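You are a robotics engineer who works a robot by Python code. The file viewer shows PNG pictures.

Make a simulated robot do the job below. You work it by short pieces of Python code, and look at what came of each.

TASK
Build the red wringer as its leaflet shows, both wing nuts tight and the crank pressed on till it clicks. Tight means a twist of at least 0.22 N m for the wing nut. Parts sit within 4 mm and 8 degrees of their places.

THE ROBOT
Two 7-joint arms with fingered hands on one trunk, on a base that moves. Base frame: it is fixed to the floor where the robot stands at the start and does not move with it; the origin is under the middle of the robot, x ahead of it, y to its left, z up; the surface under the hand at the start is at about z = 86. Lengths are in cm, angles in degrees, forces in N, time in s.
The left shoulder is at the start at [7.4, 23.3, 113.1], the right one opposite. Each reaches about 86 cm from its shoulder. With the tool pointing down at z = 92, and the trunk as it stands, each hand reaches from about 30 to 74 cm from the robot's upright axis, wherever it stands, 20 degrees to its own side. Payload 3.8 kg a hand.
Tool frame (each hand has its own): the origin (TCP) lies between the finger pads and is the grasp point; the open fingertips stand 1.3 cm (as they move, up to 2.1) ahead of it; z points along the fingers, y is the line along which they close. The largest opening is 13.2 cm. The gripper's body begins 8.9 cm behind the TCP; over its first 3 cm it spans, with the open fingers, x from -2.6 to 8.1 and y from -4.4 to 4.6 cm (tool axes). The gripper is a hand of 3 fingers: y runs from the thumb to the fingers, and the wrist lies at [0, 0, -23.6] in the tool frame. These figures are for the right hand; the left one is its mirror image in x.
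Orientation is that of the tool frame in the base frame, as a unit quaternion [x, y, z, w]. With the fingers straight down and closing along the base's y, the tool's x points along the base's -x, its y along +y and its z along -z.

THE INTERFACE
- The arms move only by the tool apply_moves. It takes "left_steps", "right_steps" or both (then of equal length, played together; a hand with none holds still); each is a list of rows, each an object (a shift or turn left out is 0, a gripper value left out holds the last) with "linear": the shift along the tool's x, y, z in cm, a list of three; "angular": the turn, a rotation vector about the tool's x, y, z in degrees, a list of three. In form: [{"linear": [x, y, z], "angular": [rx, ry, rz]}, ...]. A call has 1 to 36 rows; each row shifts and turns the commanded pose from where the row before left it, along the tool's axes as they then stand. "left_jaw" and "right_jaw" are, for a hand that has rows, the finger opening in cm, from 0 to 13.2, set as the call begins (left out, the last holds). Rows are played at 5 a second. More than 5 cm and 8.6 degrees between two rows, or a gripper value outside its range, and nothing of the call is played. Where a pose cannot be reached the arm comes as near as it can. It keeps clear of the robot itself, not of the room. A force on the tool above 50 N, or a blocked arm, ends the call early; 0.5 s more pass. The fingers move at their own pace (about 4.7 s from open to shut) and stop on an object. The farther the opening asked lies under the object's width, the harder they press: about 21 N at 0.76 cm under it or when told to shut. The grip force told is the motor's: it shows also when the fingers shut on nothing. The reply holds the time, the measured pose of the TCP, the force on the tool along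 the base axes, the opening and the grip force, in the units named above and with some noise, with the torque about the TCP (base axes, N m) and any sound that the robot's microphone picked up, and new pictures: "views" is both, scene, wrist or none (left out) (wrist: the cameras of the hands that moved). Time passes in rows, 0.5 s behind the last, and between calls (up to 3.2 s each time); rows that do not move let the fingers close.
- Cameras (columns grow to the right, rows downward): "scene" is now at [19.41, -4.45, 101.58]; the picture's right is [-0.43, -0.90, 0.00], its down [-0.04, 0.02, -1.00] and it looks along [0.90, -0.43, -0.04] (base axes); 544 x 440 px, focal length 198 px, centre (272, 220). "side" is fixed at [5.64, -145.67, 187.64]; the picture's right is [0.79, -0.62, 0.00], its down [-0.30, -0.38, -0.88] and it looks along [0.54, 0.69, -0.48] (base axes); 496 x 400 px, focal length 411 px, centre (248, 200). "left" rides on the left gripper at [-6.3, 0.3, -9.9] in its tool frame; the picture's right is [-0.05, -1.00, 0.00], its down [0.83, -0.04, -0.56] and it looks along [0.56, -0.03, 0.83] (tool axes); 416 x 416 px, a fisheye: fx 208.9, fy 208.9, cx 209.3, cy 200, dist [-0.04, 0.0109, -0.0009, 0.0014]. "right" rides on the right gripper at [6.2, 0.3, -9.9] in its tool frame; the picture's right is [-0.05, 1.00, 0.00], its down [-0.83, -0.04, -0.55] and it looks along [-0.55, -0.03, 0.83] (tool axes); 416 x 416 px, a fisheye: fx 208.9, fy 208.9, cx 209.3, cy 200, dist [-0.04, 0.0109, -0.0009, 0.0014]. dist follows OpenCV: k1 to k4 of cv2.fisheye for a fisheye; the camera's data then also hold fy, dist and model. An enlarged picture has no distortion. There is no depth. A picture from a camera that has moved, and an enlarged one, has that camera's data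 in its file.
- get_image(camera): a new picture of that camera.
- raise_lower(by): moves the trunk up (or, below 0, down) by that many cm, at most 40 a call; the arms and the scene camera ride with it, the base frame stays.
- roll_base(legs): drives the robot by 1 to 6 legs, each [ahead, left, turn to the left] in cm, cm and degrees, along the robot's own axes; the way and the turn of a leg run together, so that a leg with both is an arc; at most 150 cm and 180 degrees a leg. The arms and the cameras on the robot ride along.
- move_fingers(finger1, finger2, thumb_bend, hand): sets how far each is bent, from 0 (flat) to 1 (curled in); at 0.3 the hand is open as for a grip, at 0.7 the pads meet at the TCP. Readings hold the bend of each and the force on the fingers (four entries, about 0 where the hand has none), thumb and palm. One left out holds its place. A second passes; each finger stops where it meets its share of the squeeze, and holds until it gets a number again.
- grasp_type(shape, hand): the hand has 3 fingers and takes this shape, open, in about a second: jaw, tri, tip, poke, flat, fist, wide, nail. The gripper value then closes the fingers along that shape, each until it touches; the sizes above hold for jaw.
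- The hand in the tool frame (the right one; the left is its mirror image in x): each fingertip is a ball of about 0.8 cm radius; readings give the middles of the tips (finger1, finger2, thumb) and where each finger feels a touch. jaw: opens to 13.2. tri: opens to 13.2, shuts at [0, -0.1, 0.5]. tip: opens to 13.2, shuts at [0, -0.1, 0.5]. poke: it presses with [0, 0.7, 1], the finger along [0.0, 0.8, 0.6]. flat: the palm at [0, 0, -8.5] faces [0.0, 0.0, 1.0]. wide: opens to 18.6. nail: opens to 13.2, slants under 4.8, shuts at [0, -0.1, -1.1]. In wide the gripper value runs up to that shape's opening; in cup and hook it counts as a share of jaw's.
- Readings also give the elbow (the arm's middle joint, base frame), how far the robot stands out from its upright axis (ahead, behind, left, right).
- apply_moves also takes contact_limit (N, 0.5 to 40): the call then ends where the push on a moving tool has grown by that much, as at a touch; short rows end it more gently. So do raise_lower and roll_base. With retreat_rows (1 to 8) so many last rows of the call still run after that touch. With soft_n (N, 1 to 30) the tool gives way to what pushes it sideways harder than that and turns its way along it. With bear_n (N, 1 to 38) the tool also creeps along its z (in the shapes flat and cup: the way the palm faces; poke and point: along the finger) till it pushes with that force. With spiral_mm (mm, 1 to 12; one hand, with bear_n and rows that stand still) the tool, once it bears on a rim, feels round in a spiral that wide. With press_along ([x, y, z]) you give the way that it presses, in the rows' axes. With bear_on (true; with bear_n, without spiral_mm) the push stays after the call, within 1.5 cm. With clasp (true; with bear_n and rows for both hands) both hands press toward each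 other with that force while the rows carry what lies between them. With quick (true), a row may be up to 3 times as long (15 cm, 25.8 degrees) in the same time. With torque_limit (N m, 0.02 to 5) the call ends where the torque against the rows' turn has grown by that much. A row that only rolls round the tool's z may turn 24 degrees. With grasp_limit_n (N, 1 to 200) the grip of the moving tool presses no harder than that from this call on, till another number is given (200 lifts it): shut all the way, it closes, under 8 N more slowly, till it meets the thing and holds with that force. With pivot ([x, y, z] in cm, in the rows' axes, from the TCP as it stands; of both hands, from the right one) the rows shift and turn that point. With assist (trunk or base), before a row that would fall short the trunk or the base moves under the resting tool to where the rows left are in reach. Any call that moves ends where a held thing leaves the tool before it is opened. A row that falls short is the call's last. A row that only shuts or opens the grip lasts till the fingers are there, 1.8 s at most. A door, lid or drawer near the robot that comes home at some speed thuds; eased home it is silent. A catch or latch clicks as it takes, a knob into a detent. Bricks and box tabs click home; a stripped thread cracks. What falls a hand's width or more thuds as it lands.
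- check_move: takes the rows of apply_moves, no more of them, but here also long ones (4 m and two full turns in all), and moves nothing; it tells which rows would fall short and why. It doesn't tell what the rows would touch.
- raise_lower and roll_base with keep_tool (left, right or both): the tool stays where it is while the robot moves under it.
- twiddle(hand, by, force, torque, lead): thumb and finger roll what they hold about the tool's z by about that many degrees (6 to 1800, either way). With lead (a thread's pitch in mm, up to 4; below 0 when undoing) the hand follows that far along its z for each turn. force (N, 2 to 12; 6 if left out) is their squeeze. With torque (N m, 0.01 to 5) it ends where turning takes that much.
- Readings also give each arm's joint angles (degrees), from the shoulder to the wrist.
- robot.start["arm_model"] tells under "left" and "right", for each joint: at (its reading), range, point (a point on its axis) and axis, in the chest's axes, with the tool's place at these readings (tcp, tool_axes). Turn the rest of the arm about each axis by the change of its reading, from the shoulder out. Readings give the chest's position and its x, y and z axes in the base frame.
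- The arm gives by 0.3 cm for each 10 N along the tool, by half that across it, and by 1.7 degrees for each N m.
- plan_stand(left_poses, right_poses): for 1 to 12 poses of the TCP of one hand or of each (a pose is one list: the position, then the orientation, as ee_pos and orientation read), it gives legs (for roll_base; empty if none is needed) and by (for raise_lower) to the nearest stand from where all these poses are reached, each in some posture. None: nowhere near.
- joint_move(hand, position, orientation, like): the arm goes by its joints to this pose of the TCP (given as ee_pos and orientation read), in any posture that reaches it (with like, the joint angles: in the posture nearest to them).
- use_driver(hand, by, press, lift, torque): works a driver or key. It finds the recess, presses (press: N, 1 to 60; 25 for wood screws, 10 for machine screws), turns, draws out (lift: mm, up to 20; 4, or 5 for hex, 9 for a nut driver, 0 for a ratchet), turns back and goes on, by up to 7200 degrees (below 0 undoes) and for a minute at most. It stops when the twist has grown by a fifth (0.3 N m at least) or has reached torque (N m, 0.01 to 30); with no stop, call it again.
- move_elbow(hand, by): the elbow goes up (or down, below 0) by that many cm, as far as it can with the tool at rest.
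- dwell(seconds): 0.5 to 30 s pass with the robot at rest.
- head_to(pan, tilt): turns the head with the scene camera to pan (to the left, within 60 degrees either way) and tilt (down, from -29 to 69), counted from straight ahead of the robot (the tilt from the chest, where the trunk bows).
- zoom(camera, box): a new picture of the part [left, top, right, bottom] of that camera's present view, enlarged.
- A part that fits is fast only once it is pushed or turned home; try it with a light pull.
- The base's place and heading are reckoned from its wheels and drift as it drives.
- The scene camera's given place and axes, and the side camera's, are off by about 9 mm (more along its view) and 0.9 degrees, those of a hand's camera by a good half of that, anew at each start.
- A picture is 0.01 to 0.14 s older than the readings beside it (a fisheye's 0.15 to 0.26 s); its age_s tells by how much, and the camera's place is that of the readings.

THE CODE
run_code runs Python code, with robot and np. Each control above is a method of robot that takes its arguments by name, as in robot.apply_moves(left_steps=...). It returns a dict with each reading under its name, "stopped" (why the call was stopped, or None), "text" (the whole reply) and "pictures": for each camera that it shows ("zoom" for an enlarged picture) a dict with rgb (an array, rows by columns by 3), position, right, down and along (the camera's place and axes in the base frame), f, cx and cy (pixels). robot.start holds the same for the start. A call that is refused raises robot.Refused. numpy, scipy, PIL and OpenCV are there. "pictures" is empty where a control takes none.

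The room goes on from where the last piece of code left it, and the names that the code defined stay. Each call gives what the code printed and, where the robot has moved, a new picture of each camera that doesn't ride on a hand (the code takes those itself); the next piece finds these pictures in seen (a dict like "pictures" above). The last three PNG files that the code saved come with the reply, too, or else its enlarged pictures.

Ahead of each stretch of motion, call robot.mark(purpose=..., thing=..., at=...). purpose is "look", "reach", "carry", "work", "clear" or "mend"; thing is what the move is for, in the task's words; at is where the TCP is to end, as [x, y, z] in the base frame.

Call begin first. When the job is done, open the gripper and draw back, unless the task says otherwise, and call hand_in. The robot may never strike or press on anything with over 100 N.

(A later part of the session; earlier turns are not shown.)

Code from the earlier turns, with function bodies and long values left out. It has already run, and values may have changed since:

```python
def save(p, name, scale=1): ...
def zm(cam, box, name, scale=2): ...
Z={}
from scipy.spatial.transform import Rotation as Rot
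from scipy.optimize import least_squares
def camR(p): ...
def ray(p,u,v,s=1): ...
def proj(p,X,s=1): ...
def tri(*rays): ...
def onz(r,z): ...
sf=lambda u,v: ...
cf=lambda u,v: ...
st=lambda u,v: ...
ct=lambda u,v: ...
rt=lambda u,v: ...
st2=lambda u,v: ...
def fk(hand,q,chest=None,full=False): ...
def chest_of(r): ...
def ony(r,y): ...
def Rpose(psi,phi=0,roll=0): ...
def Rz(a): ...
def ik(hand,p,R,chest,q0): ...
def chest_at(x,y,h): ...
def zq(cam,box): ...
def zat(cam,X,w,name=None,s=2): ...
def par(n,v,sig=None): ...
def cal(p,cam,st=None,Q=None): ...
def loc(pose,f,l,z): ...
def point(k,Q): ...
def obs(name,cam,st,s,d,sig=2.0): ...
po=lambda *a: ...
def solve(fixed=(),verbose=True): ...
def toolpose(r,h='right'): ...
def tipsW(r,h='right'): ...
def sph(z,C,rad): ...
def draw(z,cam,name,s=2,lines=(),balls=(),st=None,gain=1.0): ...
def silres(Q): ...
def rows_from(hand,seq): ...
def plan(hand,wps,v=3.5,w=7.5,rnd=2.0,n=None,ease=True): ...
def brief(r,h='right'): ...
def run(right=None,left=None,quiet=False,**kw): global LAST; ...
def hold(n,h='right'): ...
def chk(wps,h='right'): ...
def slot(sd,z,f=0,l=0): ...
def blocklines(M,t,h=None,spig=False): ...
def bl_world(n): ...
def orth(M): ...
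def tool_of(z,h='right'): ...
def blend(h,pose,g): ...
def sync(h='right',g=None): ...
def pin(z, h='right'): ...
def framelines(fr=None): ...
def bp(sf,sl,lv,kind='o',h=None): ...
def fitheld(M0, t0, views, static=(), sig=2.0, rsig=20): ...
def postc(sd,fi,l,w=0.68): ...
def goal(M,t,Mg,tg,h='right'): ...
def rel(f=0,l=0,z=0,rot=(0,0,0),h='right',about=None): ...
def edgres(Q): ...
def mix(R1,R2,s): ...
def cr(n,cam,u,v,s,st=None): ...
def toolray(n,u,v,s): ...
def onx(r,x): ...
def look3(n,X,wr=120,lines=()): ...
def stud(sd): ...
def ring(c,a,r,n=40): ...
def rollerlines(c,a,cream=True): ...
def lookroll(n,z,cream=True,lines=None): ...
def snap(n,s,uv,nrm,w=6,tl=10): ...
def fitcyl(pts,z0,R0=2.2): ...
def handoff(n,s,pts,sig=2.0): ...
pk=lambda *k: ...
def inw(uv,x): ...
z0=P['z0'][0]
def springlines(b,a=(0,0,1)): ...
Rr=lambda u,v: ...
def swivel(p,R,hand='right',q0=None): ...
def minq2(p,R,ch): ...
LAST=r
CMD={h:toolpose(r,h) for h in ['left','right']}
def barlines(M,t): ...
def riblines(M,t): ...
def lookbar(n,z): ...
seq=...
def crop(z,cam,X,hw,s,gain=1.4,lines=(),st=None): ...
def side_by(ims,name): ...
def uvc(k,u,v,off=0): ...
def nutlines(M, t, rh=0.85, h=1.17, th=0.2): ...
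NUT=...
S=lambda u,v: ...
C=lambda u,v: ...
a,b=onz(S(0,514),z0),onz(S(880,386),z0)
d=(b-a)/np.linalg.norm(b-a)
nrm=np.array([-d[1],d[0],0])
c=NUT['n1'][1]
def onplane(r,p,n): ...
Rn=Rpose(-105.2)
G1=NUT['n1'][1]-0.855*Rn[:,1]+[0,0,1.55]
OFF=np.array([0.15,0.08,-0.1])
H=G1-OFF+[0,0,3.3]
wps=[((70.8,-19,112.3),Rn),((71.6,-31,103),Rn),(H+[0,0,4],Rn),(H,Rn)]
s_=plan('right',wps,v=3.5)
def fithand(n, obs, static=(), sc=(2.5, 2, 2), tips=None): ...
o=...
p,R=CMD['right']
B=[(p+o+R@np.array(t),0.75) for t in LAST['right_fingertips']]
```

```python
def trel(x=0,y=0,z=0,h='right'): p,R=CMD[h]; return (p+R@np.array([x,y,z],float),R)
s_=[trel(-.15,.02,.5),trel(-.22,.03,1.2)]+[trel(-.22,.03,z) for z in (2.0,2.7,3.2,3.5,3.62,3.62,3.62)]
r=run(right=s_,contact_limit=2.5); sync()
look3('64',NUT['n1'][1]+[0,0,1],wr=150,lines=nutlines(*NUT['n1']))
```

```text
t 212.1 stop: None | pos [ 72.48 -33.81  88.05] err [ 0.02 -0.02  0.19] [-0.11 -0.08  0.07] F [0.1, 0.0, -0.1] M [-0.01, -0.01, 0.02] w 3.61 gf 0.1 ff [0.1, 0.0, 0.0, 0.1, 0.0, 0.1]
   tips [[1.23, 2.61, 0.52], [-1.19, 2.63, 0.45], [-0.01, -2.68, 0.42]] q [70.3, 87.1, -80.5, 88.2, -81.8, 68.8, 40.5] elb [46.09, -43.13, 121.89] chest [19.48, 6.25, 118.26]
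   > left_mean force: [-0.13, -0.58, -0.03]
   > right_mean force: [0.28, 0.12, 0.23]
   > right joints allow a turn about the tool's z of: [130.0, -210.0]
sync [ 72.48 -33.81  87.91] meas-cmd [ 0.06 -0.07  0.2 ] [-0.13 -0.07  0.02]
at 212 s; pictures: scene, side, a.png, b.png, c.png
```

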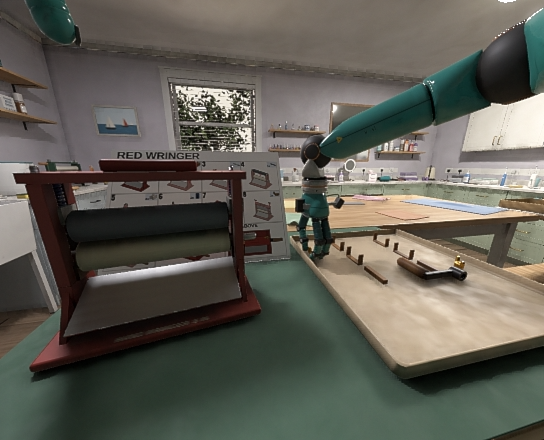

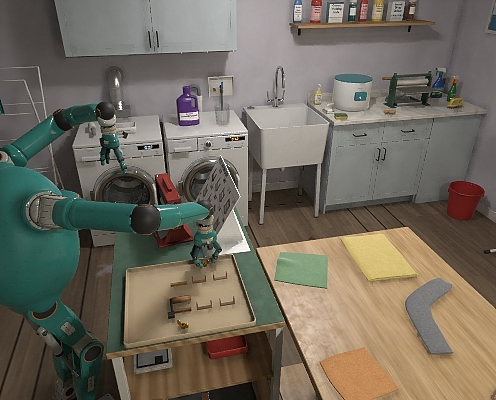

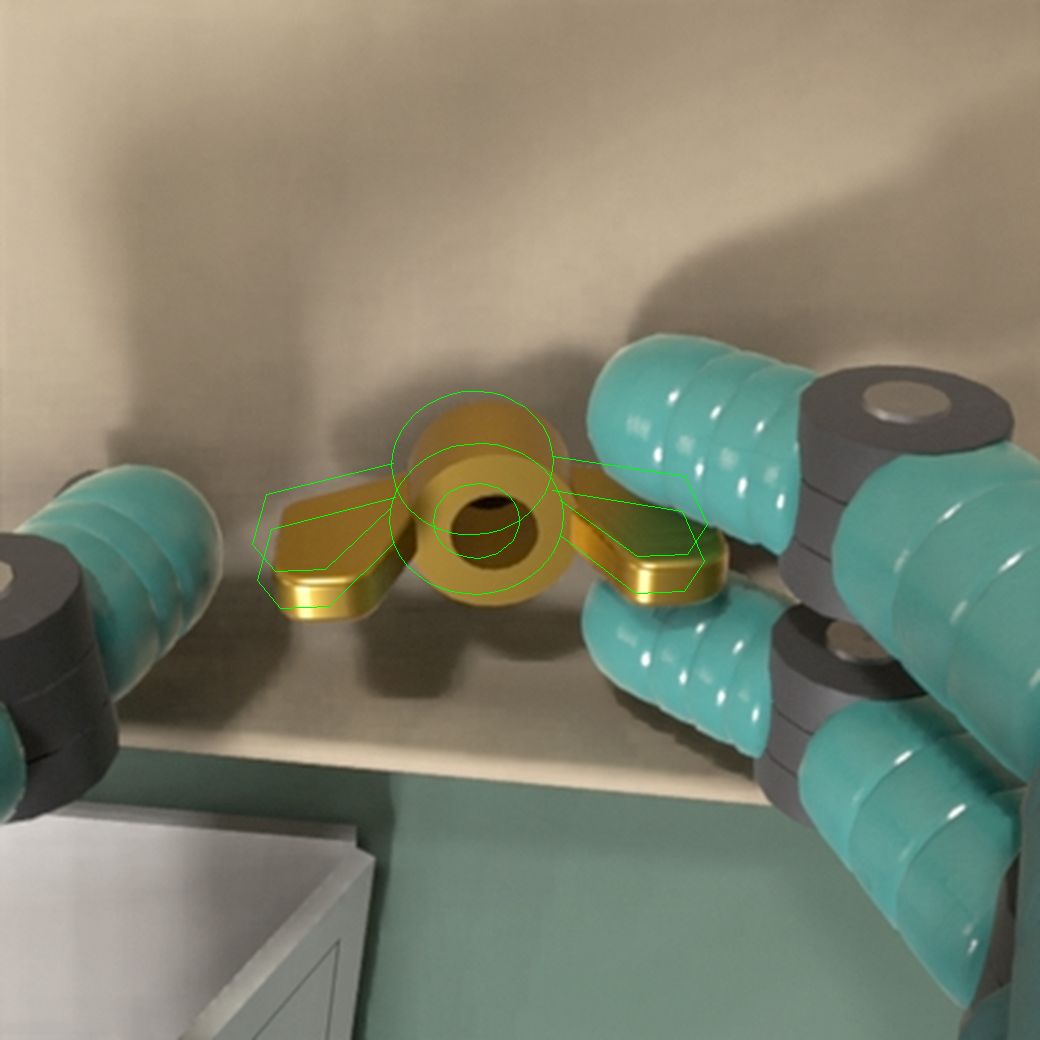

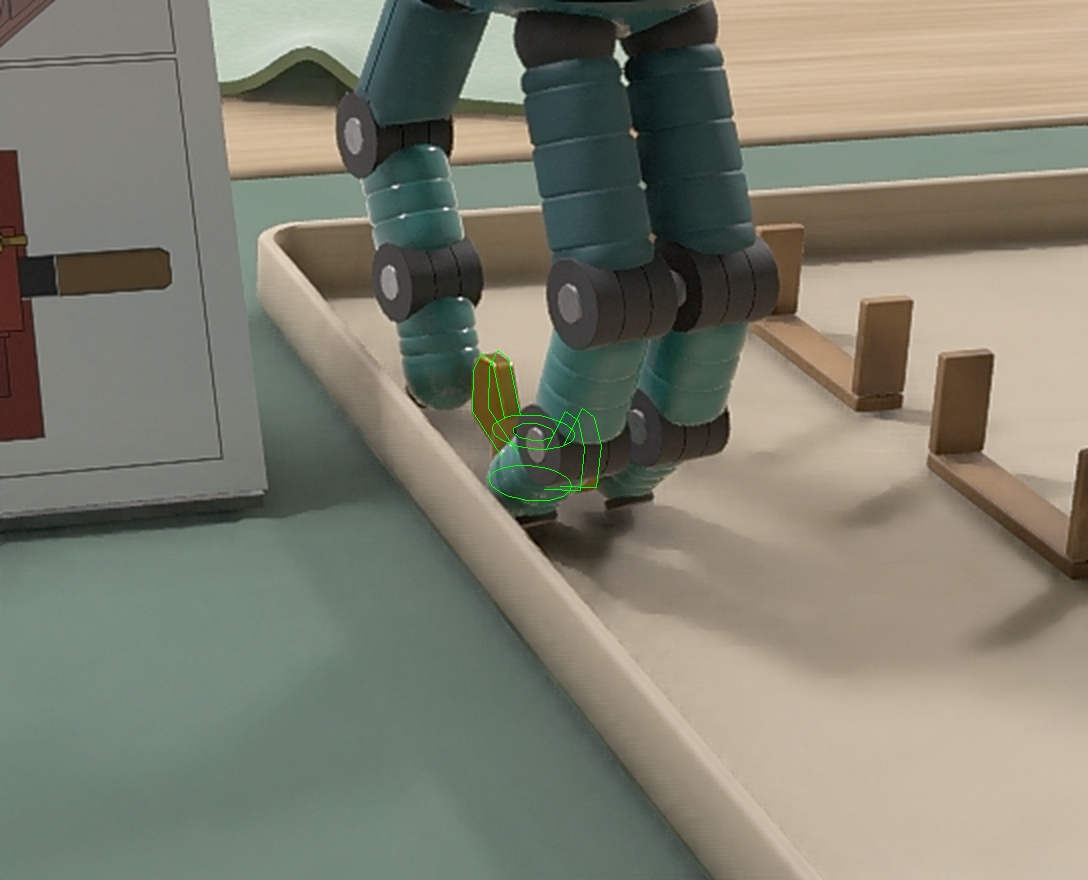

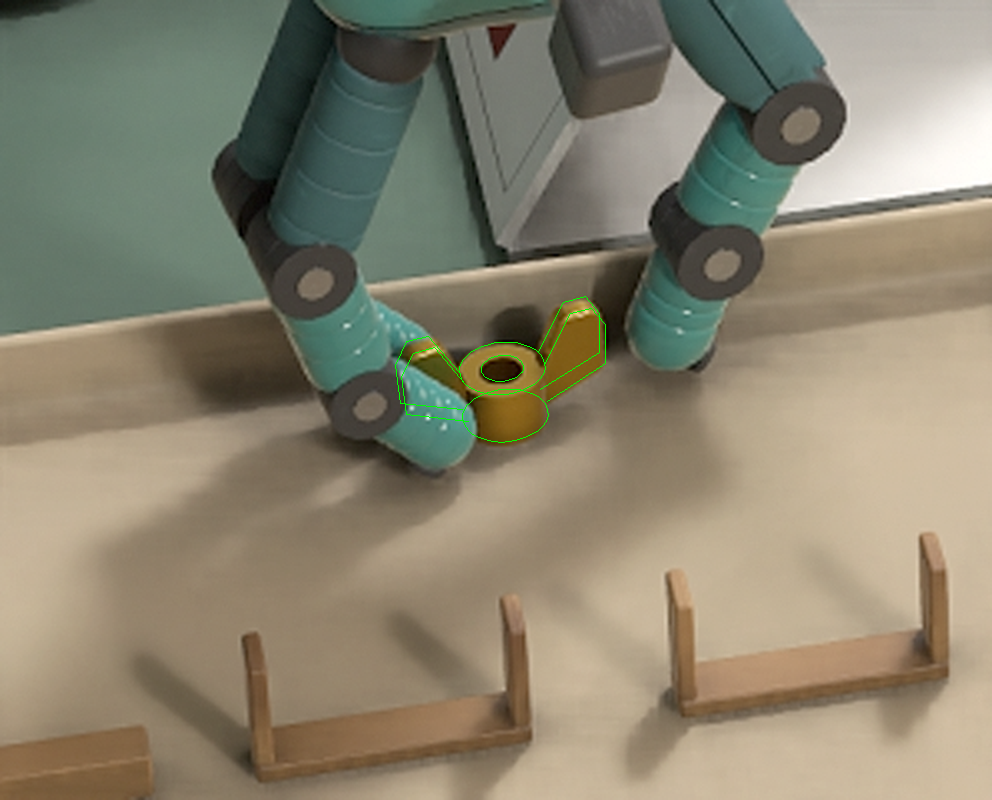

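```python
o=fithand('64',[('s',2,(667,331)),('s',0,(435,427)),('c',2,(441,370)),('c',1,(530,481))],[(NUT['n1'][1]+[0,0,1.17],(494,532))])
p,R=CMD['right']; print('nut in tool',R.T@(NUT['n1'][1]-p-o))
B=[(p+R@np.array(t),0.78) for t in [[1.2,2.62,.5],[-1.2,2.62,.5],[0,-2.7,.42]]]
draw(Z['r64'],'right','a.png',2.5,gain=1.3,balls=B,lines=nutlines(R@np.array([[0,1,0],[1,0,0],[0,0,-1.]]),p+R@[0,0.855,1.55]))
```

```text
hand off [ 0.13 -0.12  0.03 -0.03  0.04  0.03] res [ 1.94 -0.37  1.26  2.48  2.22  1.09  0.65  0.03 -0.44 -2.09]
nut in tool [-0.03  0.88  1.5 ]
at 212 s; pictures: a.png
```

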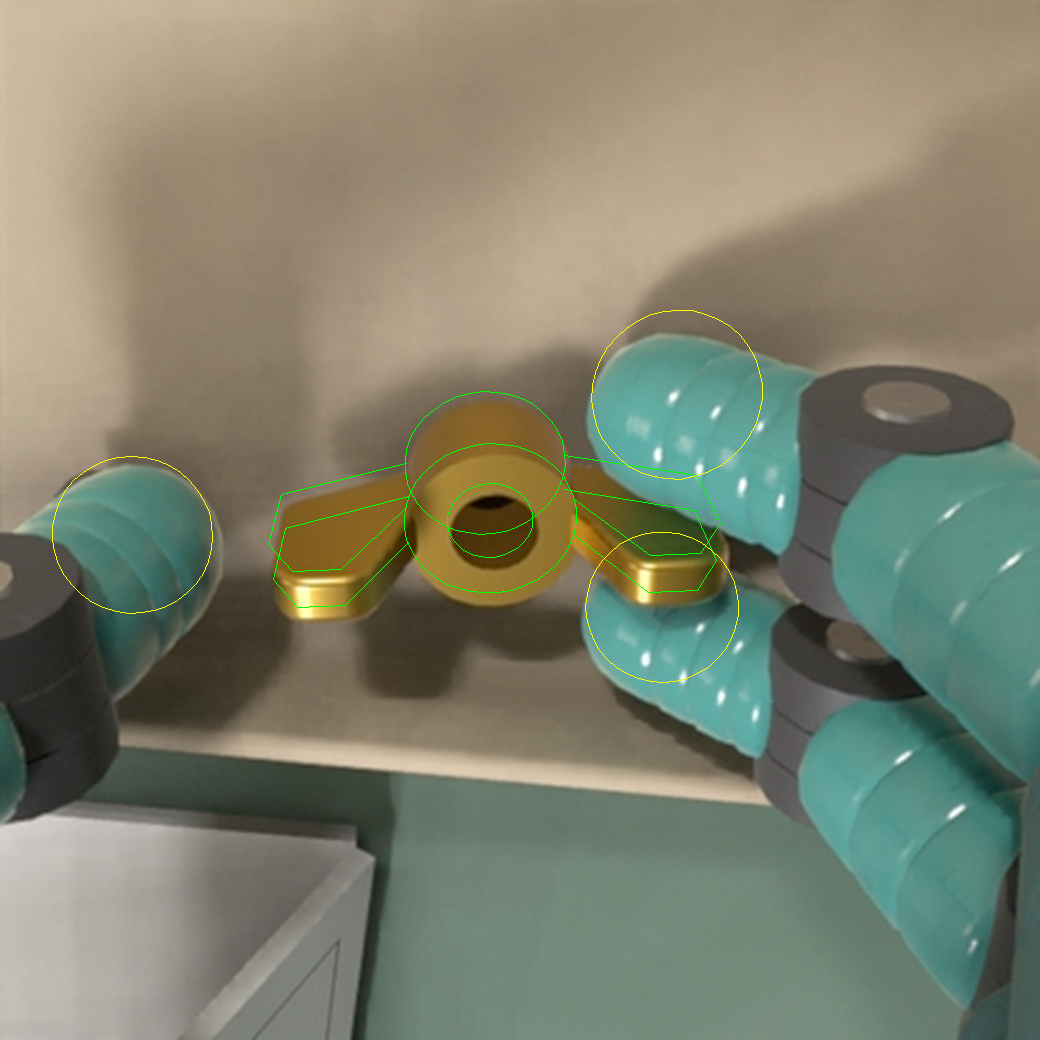

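```python
r=run(right=[trel(0,0,.06)]*7,right_jaw=0,grasp_limit_n=10)
look3('65',NUT['n1'][1]+[0,0,1],wr=150,lines=nutlines(*NUT['n1']))
```

```text
t 214.4 stop: None | pos [ 72.48 -33.83  87.76] err [ 0.   -0.02 -0.09] [-0.07 -0.06  0.06] F [0.6, -0.4, -0.8] M [0.01, -0.04, -0.02] w 2.1 gf 10.4 ff [4.1, 4.5, 0.0, 0.0, 7.8, 0.0]
   tips [[1.2, 1.71, 0.5], [-1.24, 1.62, 0.42], [0.07, -1.93, 0.35]] q [70.1, 87.2, -80.6, 88.2, -81.9, 68.6, 40.4] elb [46.09, -43.13, 121.89] chest [19.48, 6.25, 118.26]
   > left_mean force: [0.2, -0.03, 0.45]
   > right_mean force: [-0.12, -0.26, -0.25]
   > right_touch: [[0.62, 1.43, 0.46], [-0.63, 1.4, 0.47], [0.12, -1.25, 0.29]]
   > right joints allow a turn about the tool's z of: [130.0, -210.0]
at 214 s; pictures: scene, side, a.png, b.png, c.png
```

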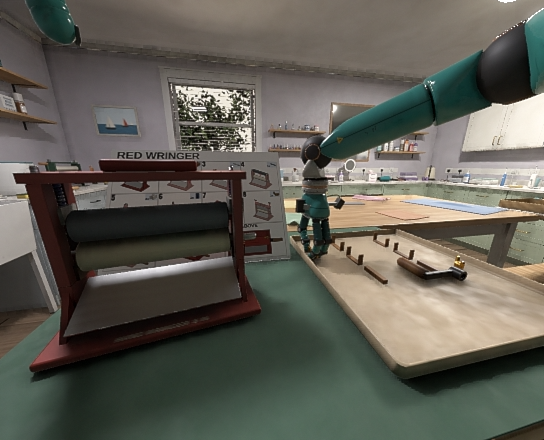

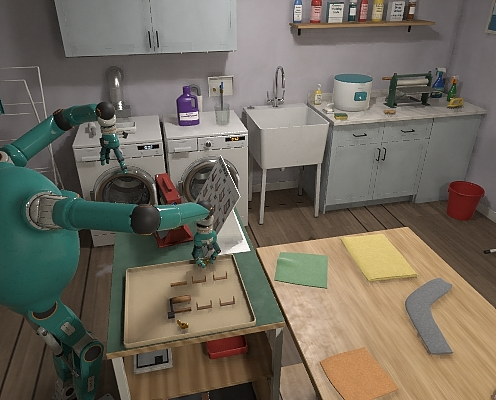

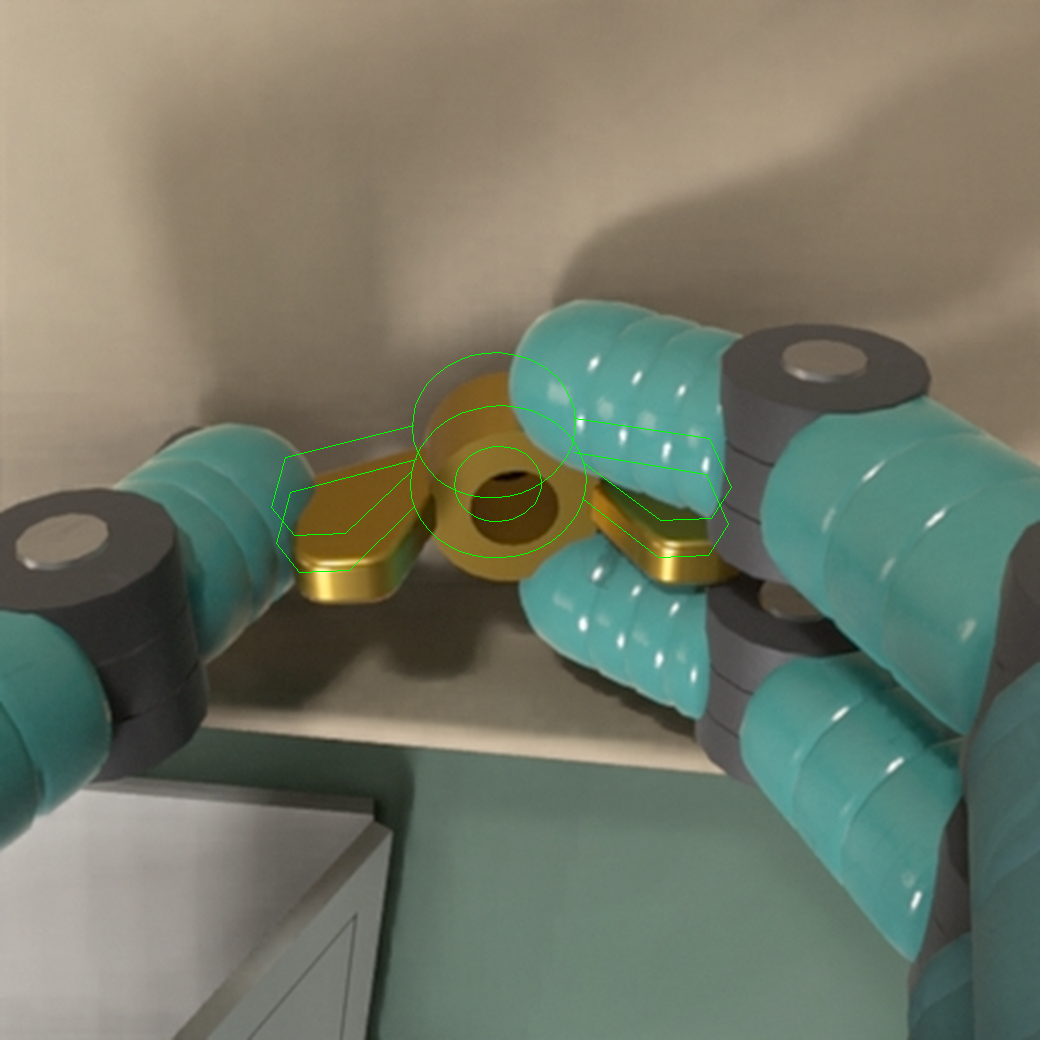

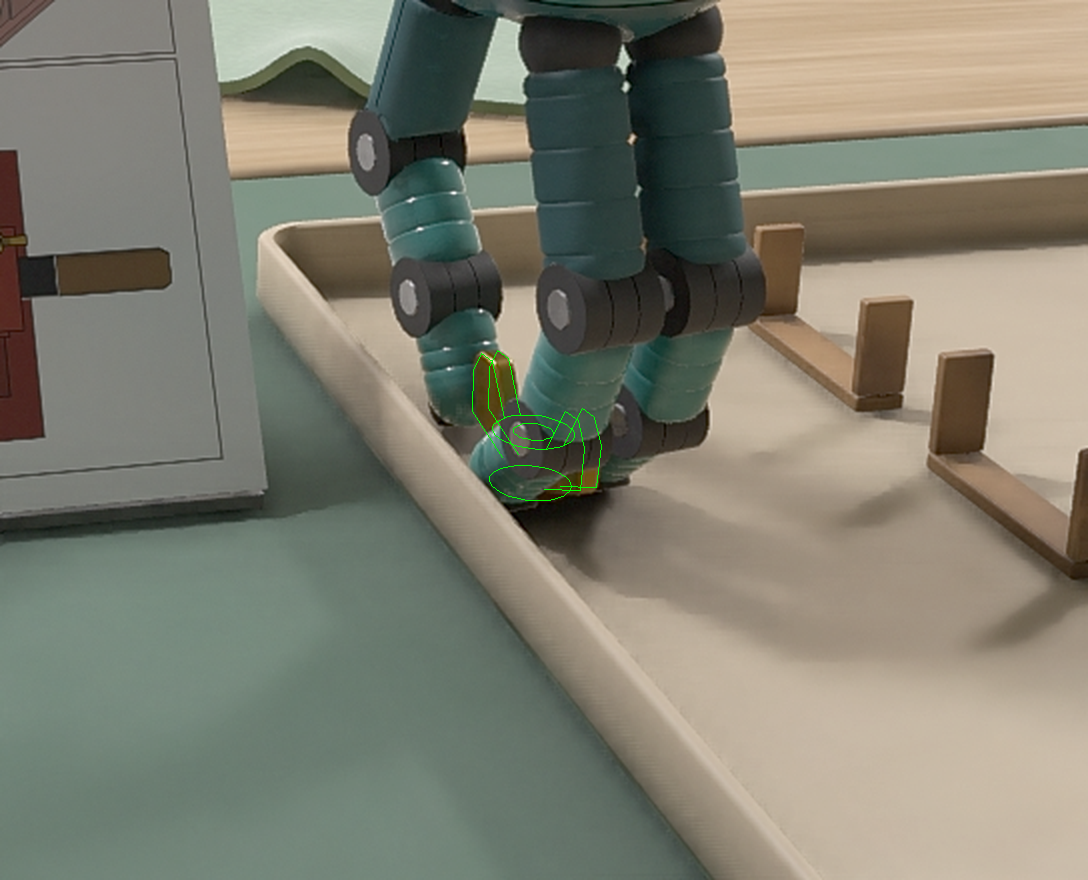

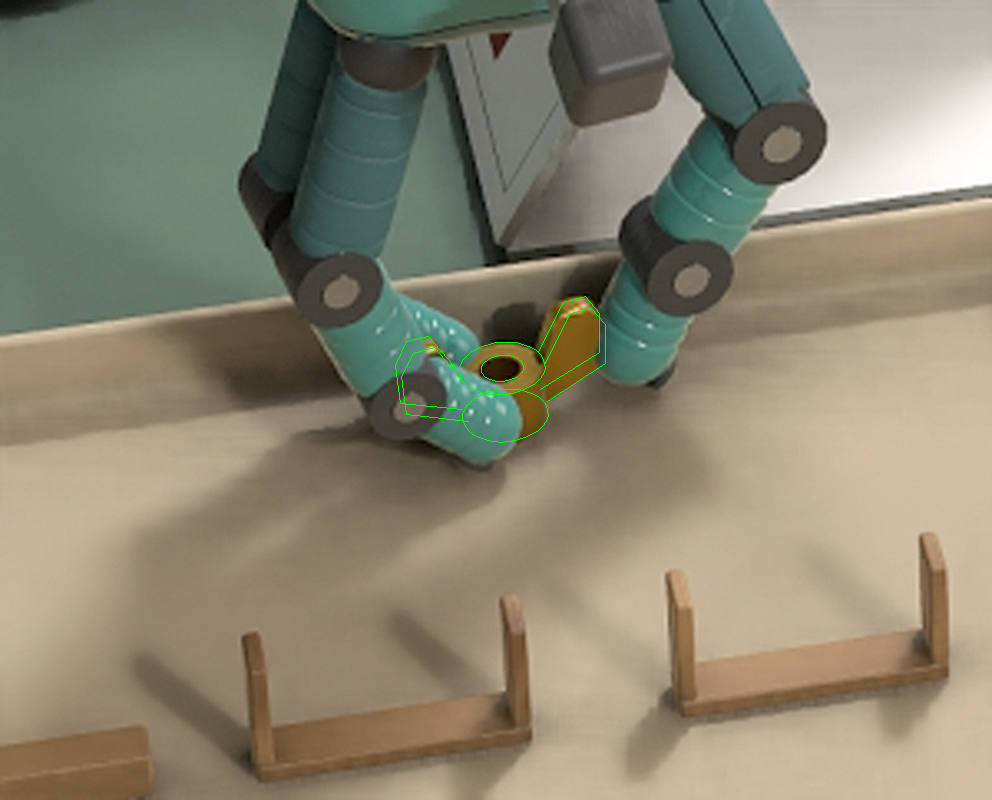

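```python
CN=np.array([0.0,0.86,1.45])   # centre of the nut's underside in the tool frame
def nutpose(X,psi,c=None): R=Rpose(psi); return (np.array(X,float)-R@(CN if c is None else c),R)
def carry(wps,psi0,psi1,N,lead=2):
    p,R=CMD['right']; X0=p+R@CN; old=CMD['right']; CMD['right']=(X0,R)
    path=plan('right',[(w,R) for w in wps],n=N,rnd=2.0); CMD['right']=old
    w=np.ones(N); w[:lead]=0; w[lead]=.5; w[-1]=.4; s=np.cumsum(w)/w.sum()
    return [nutpose(X,psi0+(psi1-psi0)*k) for (X,_),k in zip(path,s)]
print(stud(-1),stud(1))
SR=np.array([*stud(-1)[:2],108.75]); OFF=np.array([0.17,0.0,-0.05])
p,R=CMD['right']; X0=p+R@CN
s_=carry([X0+[0,0,5],(70.3,-27,106),(71.8,-19,111.6),SR-OFF+[0,0,2.4],SR-OFF+[0,0,0.6]],-105.2,138,33)
print(robot.check_move(right_steps=rows_from('right',s_))['text'])
print(np.array([q+R@CN for q,R in s_])[-12:])
robot.mark(purpose='carry',thing='wing nut',at=list(nutpose(SR,138)[0]))
r=run(right=s_+[s_[-1]]*3); sync()
p,R=CMD['right']; MN=np.array([[0,1,0],[1,0,0],[0,0,-1.]])
look3('66',SR+[0,0,1],wr=150,lines=nutlines(R@MN,p+R@CN)+[ring(SR,[0,0,1],.33),ring(SR-[0,0,.88],[0,0,1],.5)])
```

```text
[ 73.51 -13.25 108.75] [ 75.94  10.04 108.75]
every row is in reach
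right fingertips at the last pose, as now bent (base frame): [[73.1, -11.8, 110.4], [74.9, -13.4, 110.4], [71.6, -15.3, 110.6]]
[[ 71.13 -22.6  109.08]
 [ 71.32 -21.59 109.75]
 [ 71.52 -20.57 110.37]
 [ 71.74 -19.53 110.87]
 [ 71.99 -18.44 111.2 ]
 [ 72.27 -17.32 111.34]
 [ 72.56 -16.2  111.31]
 [ 72.83 -15.16 111.12]
 [ 73.06 -14.3  110.73]
 [ 73.23 -13.67 110.1 ]
 [ 73.31 -13.36 109.6 ]
 [ 73.34 -13.25 109.4 ]]
t 221.9 stop: None | pos [ 72.82 -14.01 110.85] err [ 0.05 -0.12  0.  ] [-0.07  0.15 -1.54] F [-0.1, -0.2, 0.0] M [0.02, 0.02, 0.02] w 2.1 gf 10.0 ff [4.1, 4.4, 0.1, 0.0, 7.8, 0.1]
   tips [[1.2, 1.71, 0.5], [-1.24, 1.62, 0.42], [0.07, -1.93, 0.35]] q [83.1, 66.7, -45.7, 91.2, -85.2, 112.5, -172.4] elb [54.37, -34.2, 122.95] chest [19.42, 6.23, 118.33]
   > left_mean force: [0.01, -0.16, -0.31]
   > right_mean force: [0.25, 0.08, -0.15]
   > right_touch: [[0.63, 1.37, 0.51], [-0.65, 1.54, 0.53], [0.01, -1.19, 0.48]]
   > right joints allow a turn about the tool's z of: [340.0, 0.0]
sync [ 72.78 -13.9  110.84] meas-cmd [ 0.07 -0.02 -0.03] [-0.07  0.1  -1.57]
at 222 s; pictures: scene, side, a.png, b.png, c.png
```

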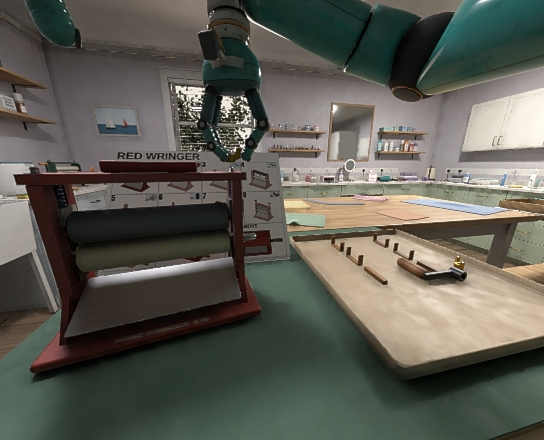

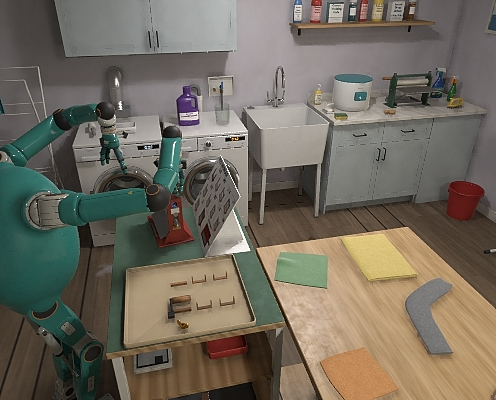

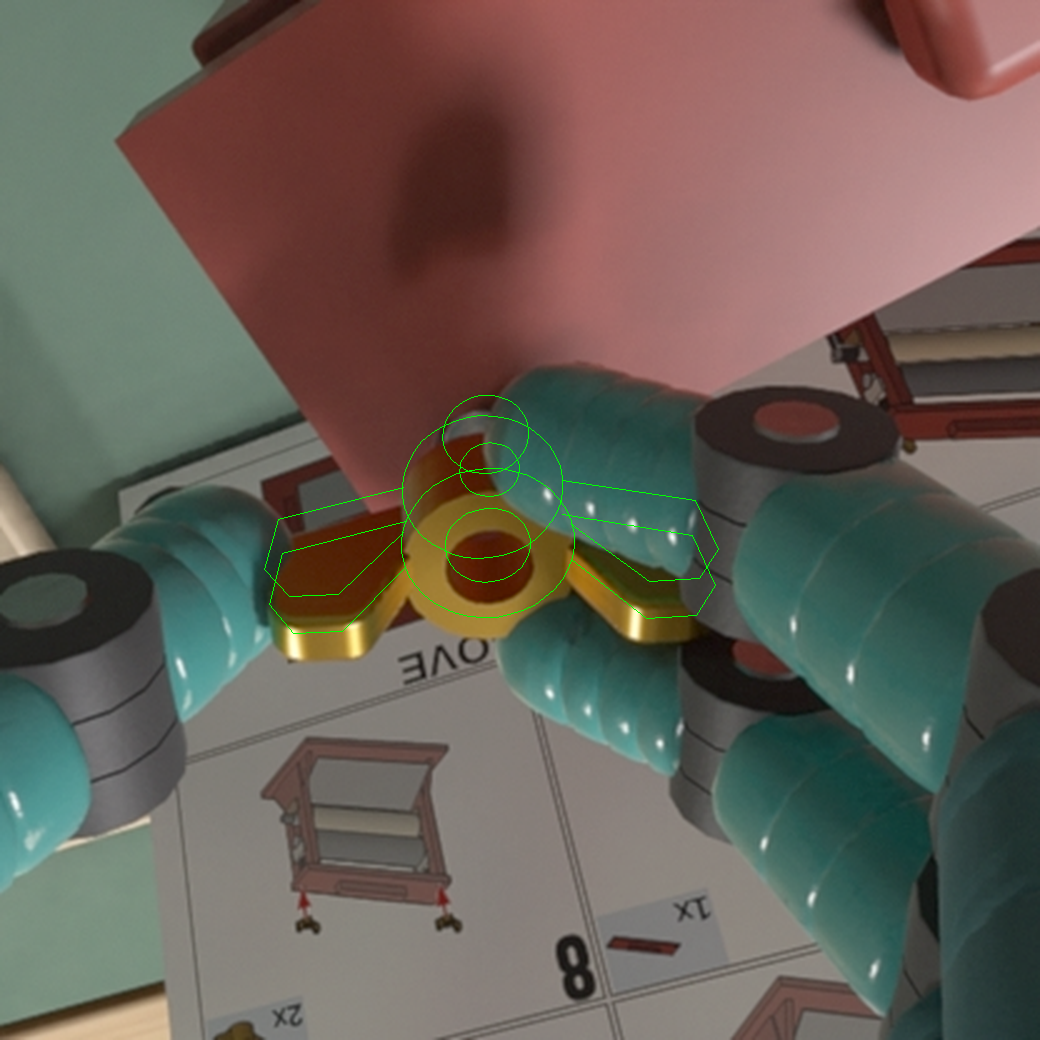

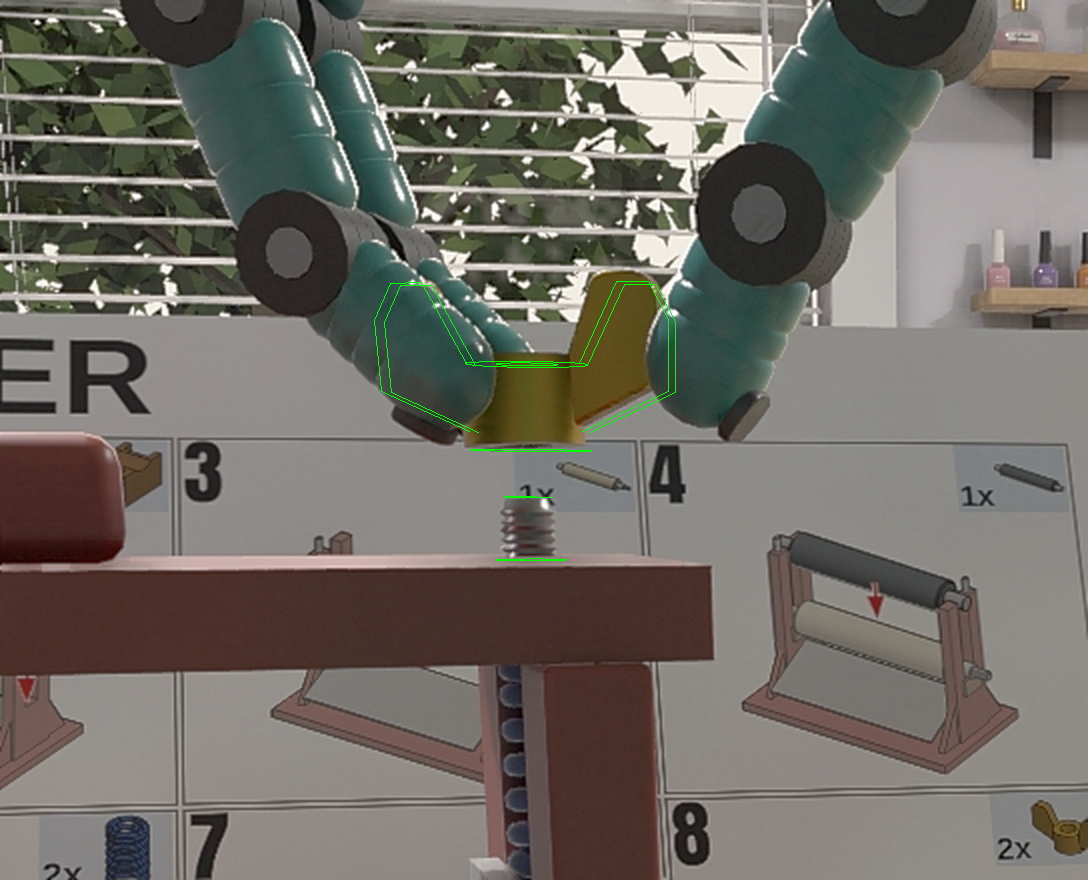

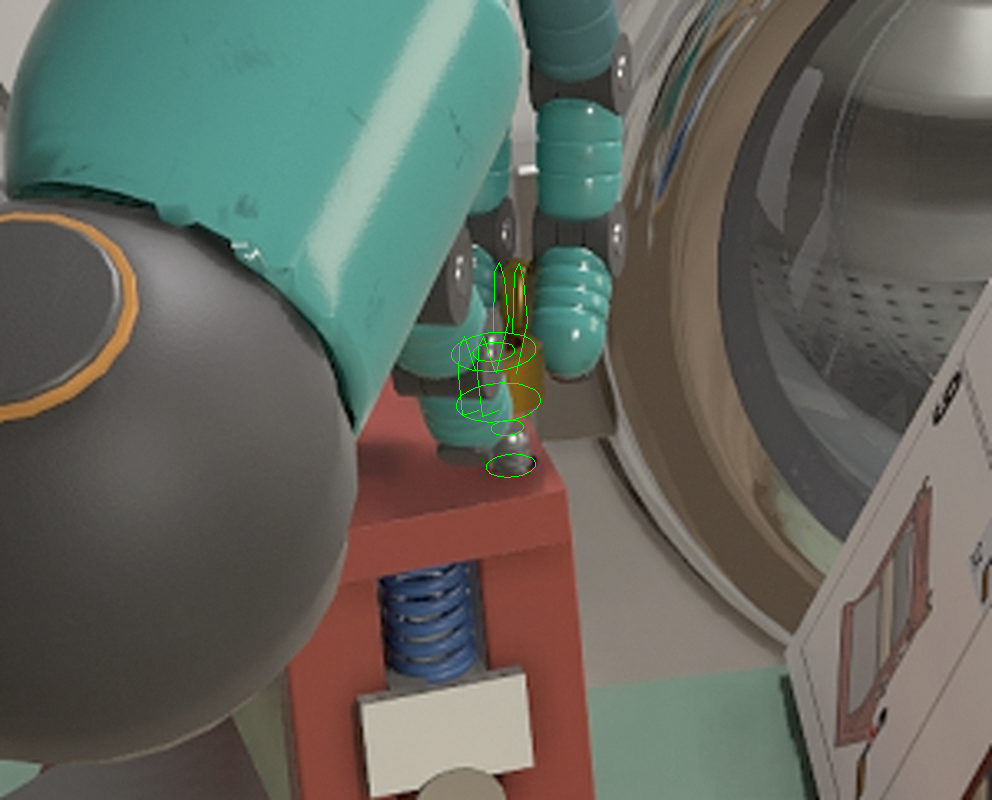

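```python
def cyl_edges(z,cam,c,r,z1,z2):
    o=cal(z,cam)['position']; d=np.array(c[:2])-o[:2]; d/=np.linalg.norm(d); n=np.array([-d[1],d[0]])
    return [[[*(c[:2]+s*r*n),z1],[*(c[:2]+s*r*n),z2]] for s in (1,-1)]
def looknut(n,S,zn,new=True):
    if new: Z['c'+n]=zat('scene',S+[0,0,.6],91); Z['s'+n]=zat('side',S+[0,0,.6],50)
    a,k1=crop(Z['c'+n],'scene',S+[0,0,.6],85,6,gain=1.7,lines=cyl_edges(Z['c'+n],'scene',S,.84,zn,zn+1.2)+cyl_edges(Z['c'+n],'scene',S,.4,107.9,108.75)); a.save('a.png')
    b,k2=crop(Z['s'+n],'side',S+[0,0,.6],70,7,gain=1.7,lines=cyl_edges(Z['s'+n],'side',S,.84,zn,zn+1.2)+cyl_edges(Z['s'+n],'side',S,.4,107.9,108.75)); b.save('b.png')
    for nm,cam,k in (('c','scene',k1),('s','side',k2)):
        zc=cal(Z[nm+n],cam); print(cam,'px per cm x,y,z',[np.round((proj(zc,S+e)-proj(zc,S))*k[2]) for e in np.eye(3)])
looknut('66',SR,109.47,new=False)
```

```text
scene px per cm x,y,z [array([-88.,  -1.]), array([-196.,   -0.]), array([ -11., -217.])]
side px per cm x,y,z [array([149., -50.]), array([-86., -63.]), array([ -14., -151.])]
at 222 s; pictures: a.png, b.png
```

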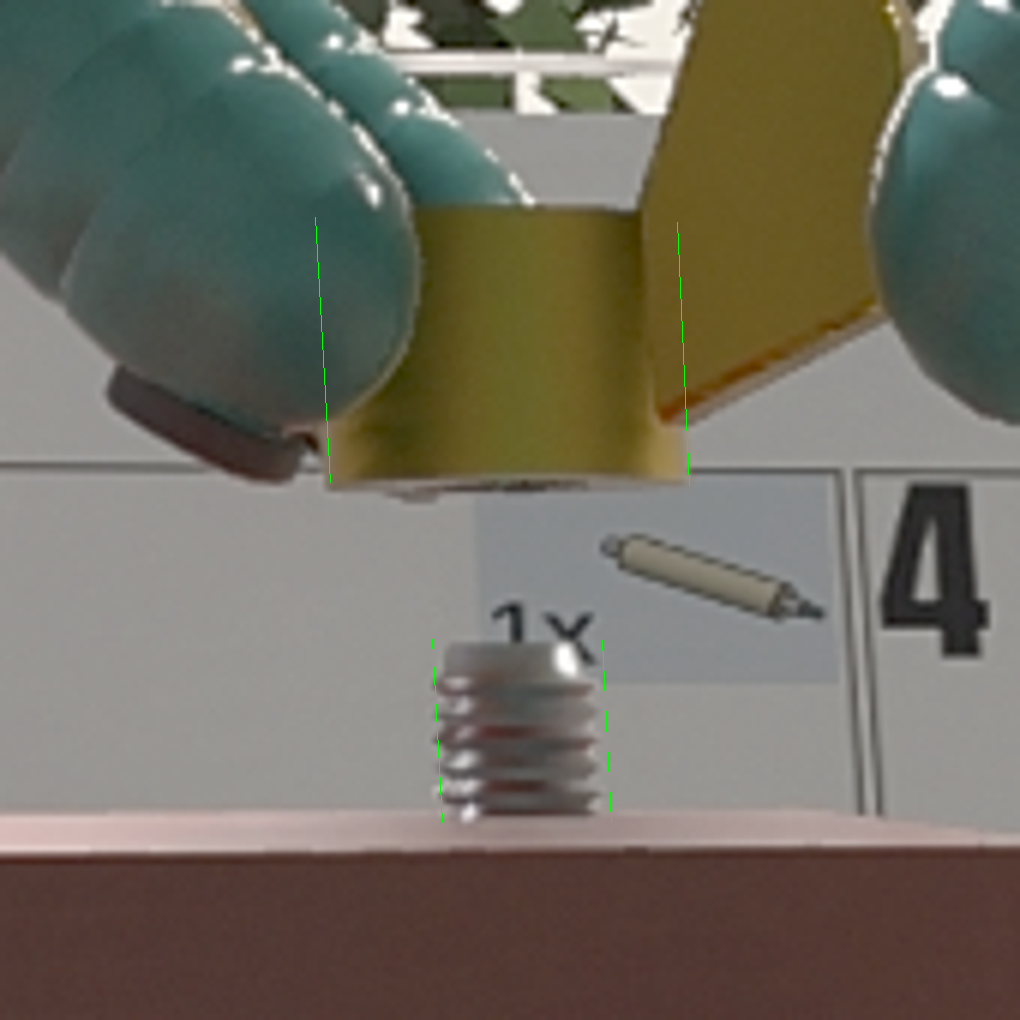

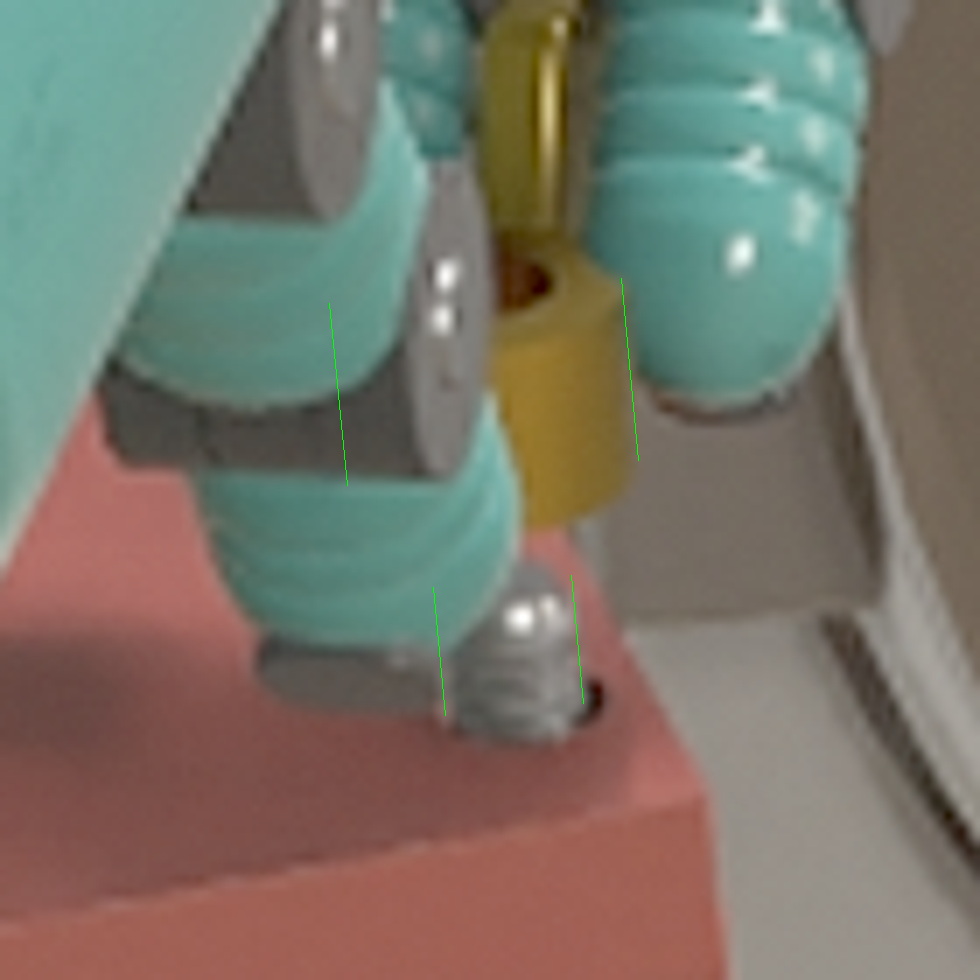

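```python
def screwpose(deg,dz=0,c=None,base=None):
    # turn by deg (tightening positive) about the vertical through the nut, and sink dz
    p,R=base or CMD['right']; X=p+R@(CN if c is None else c); D=Rz(-deg); return (X+D@(p-X)-[0,0,dz],D@R)
B0=CMD['right']
s_=[screwpose(min(3,1.5*(i+1)),z) for i,z in enumerate((.25,.5,.65,.75,.83,.9,.97,1.04,1.11,1.18,1.25,1.32))]
r=run(right=s_,contact_limit=2.0)
looknut('67',SR,108.6)
```

```text
t 224.3 stop: stopped in row 9 (right hand): the force on the tool changed by as much as was asked; the commanded pose now lies on the row's line, as far along as the tool got | pos [ 72.77 -13.88 109.89] err [0. 0. 0.] [0. 0. 0.] F [-1.0, 0.0, -1.8] M [0.01, -0.03, 0.0] w 2.09 gf 9.5 ff [4.3, 4.4, 0.1, 0.1, 7.5, 0.1]
   tips [[1.2, 1.71, 0.5], [-1.24, 1.62, 0.42], [0.07, -1.93, 0.35]] q [88.5, 70.5, -56.8, 92.4, -80.7, 105.4, -170.3] elb [53.68, -35.21, 125.3] chest [19.45, 6.24, 118.29]
   > right_touch: [[0.6, 1.32, 0.47], [-0.55, 1.53, 0.44], [0.03, -1.13, 0.28]]
   > right joints allow a turn about the tool's z of: [340.0, 0.0]
   > stopped in row 9 (right hand): the force on the tool changed by as much as was asked; the commanded pose now lies on the row's line, as far along as the tool got
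scene px per cm x,y,z [array([-88.,  -1.]), array([-195.,   -0.]), array([ -11., -217.])]
side px per cm x,y,z [array([149., -50.]), array([-86., -63.]), array([ -14., -151.])]
at 224 s; pictures: scene, side, a.png, b.png
```

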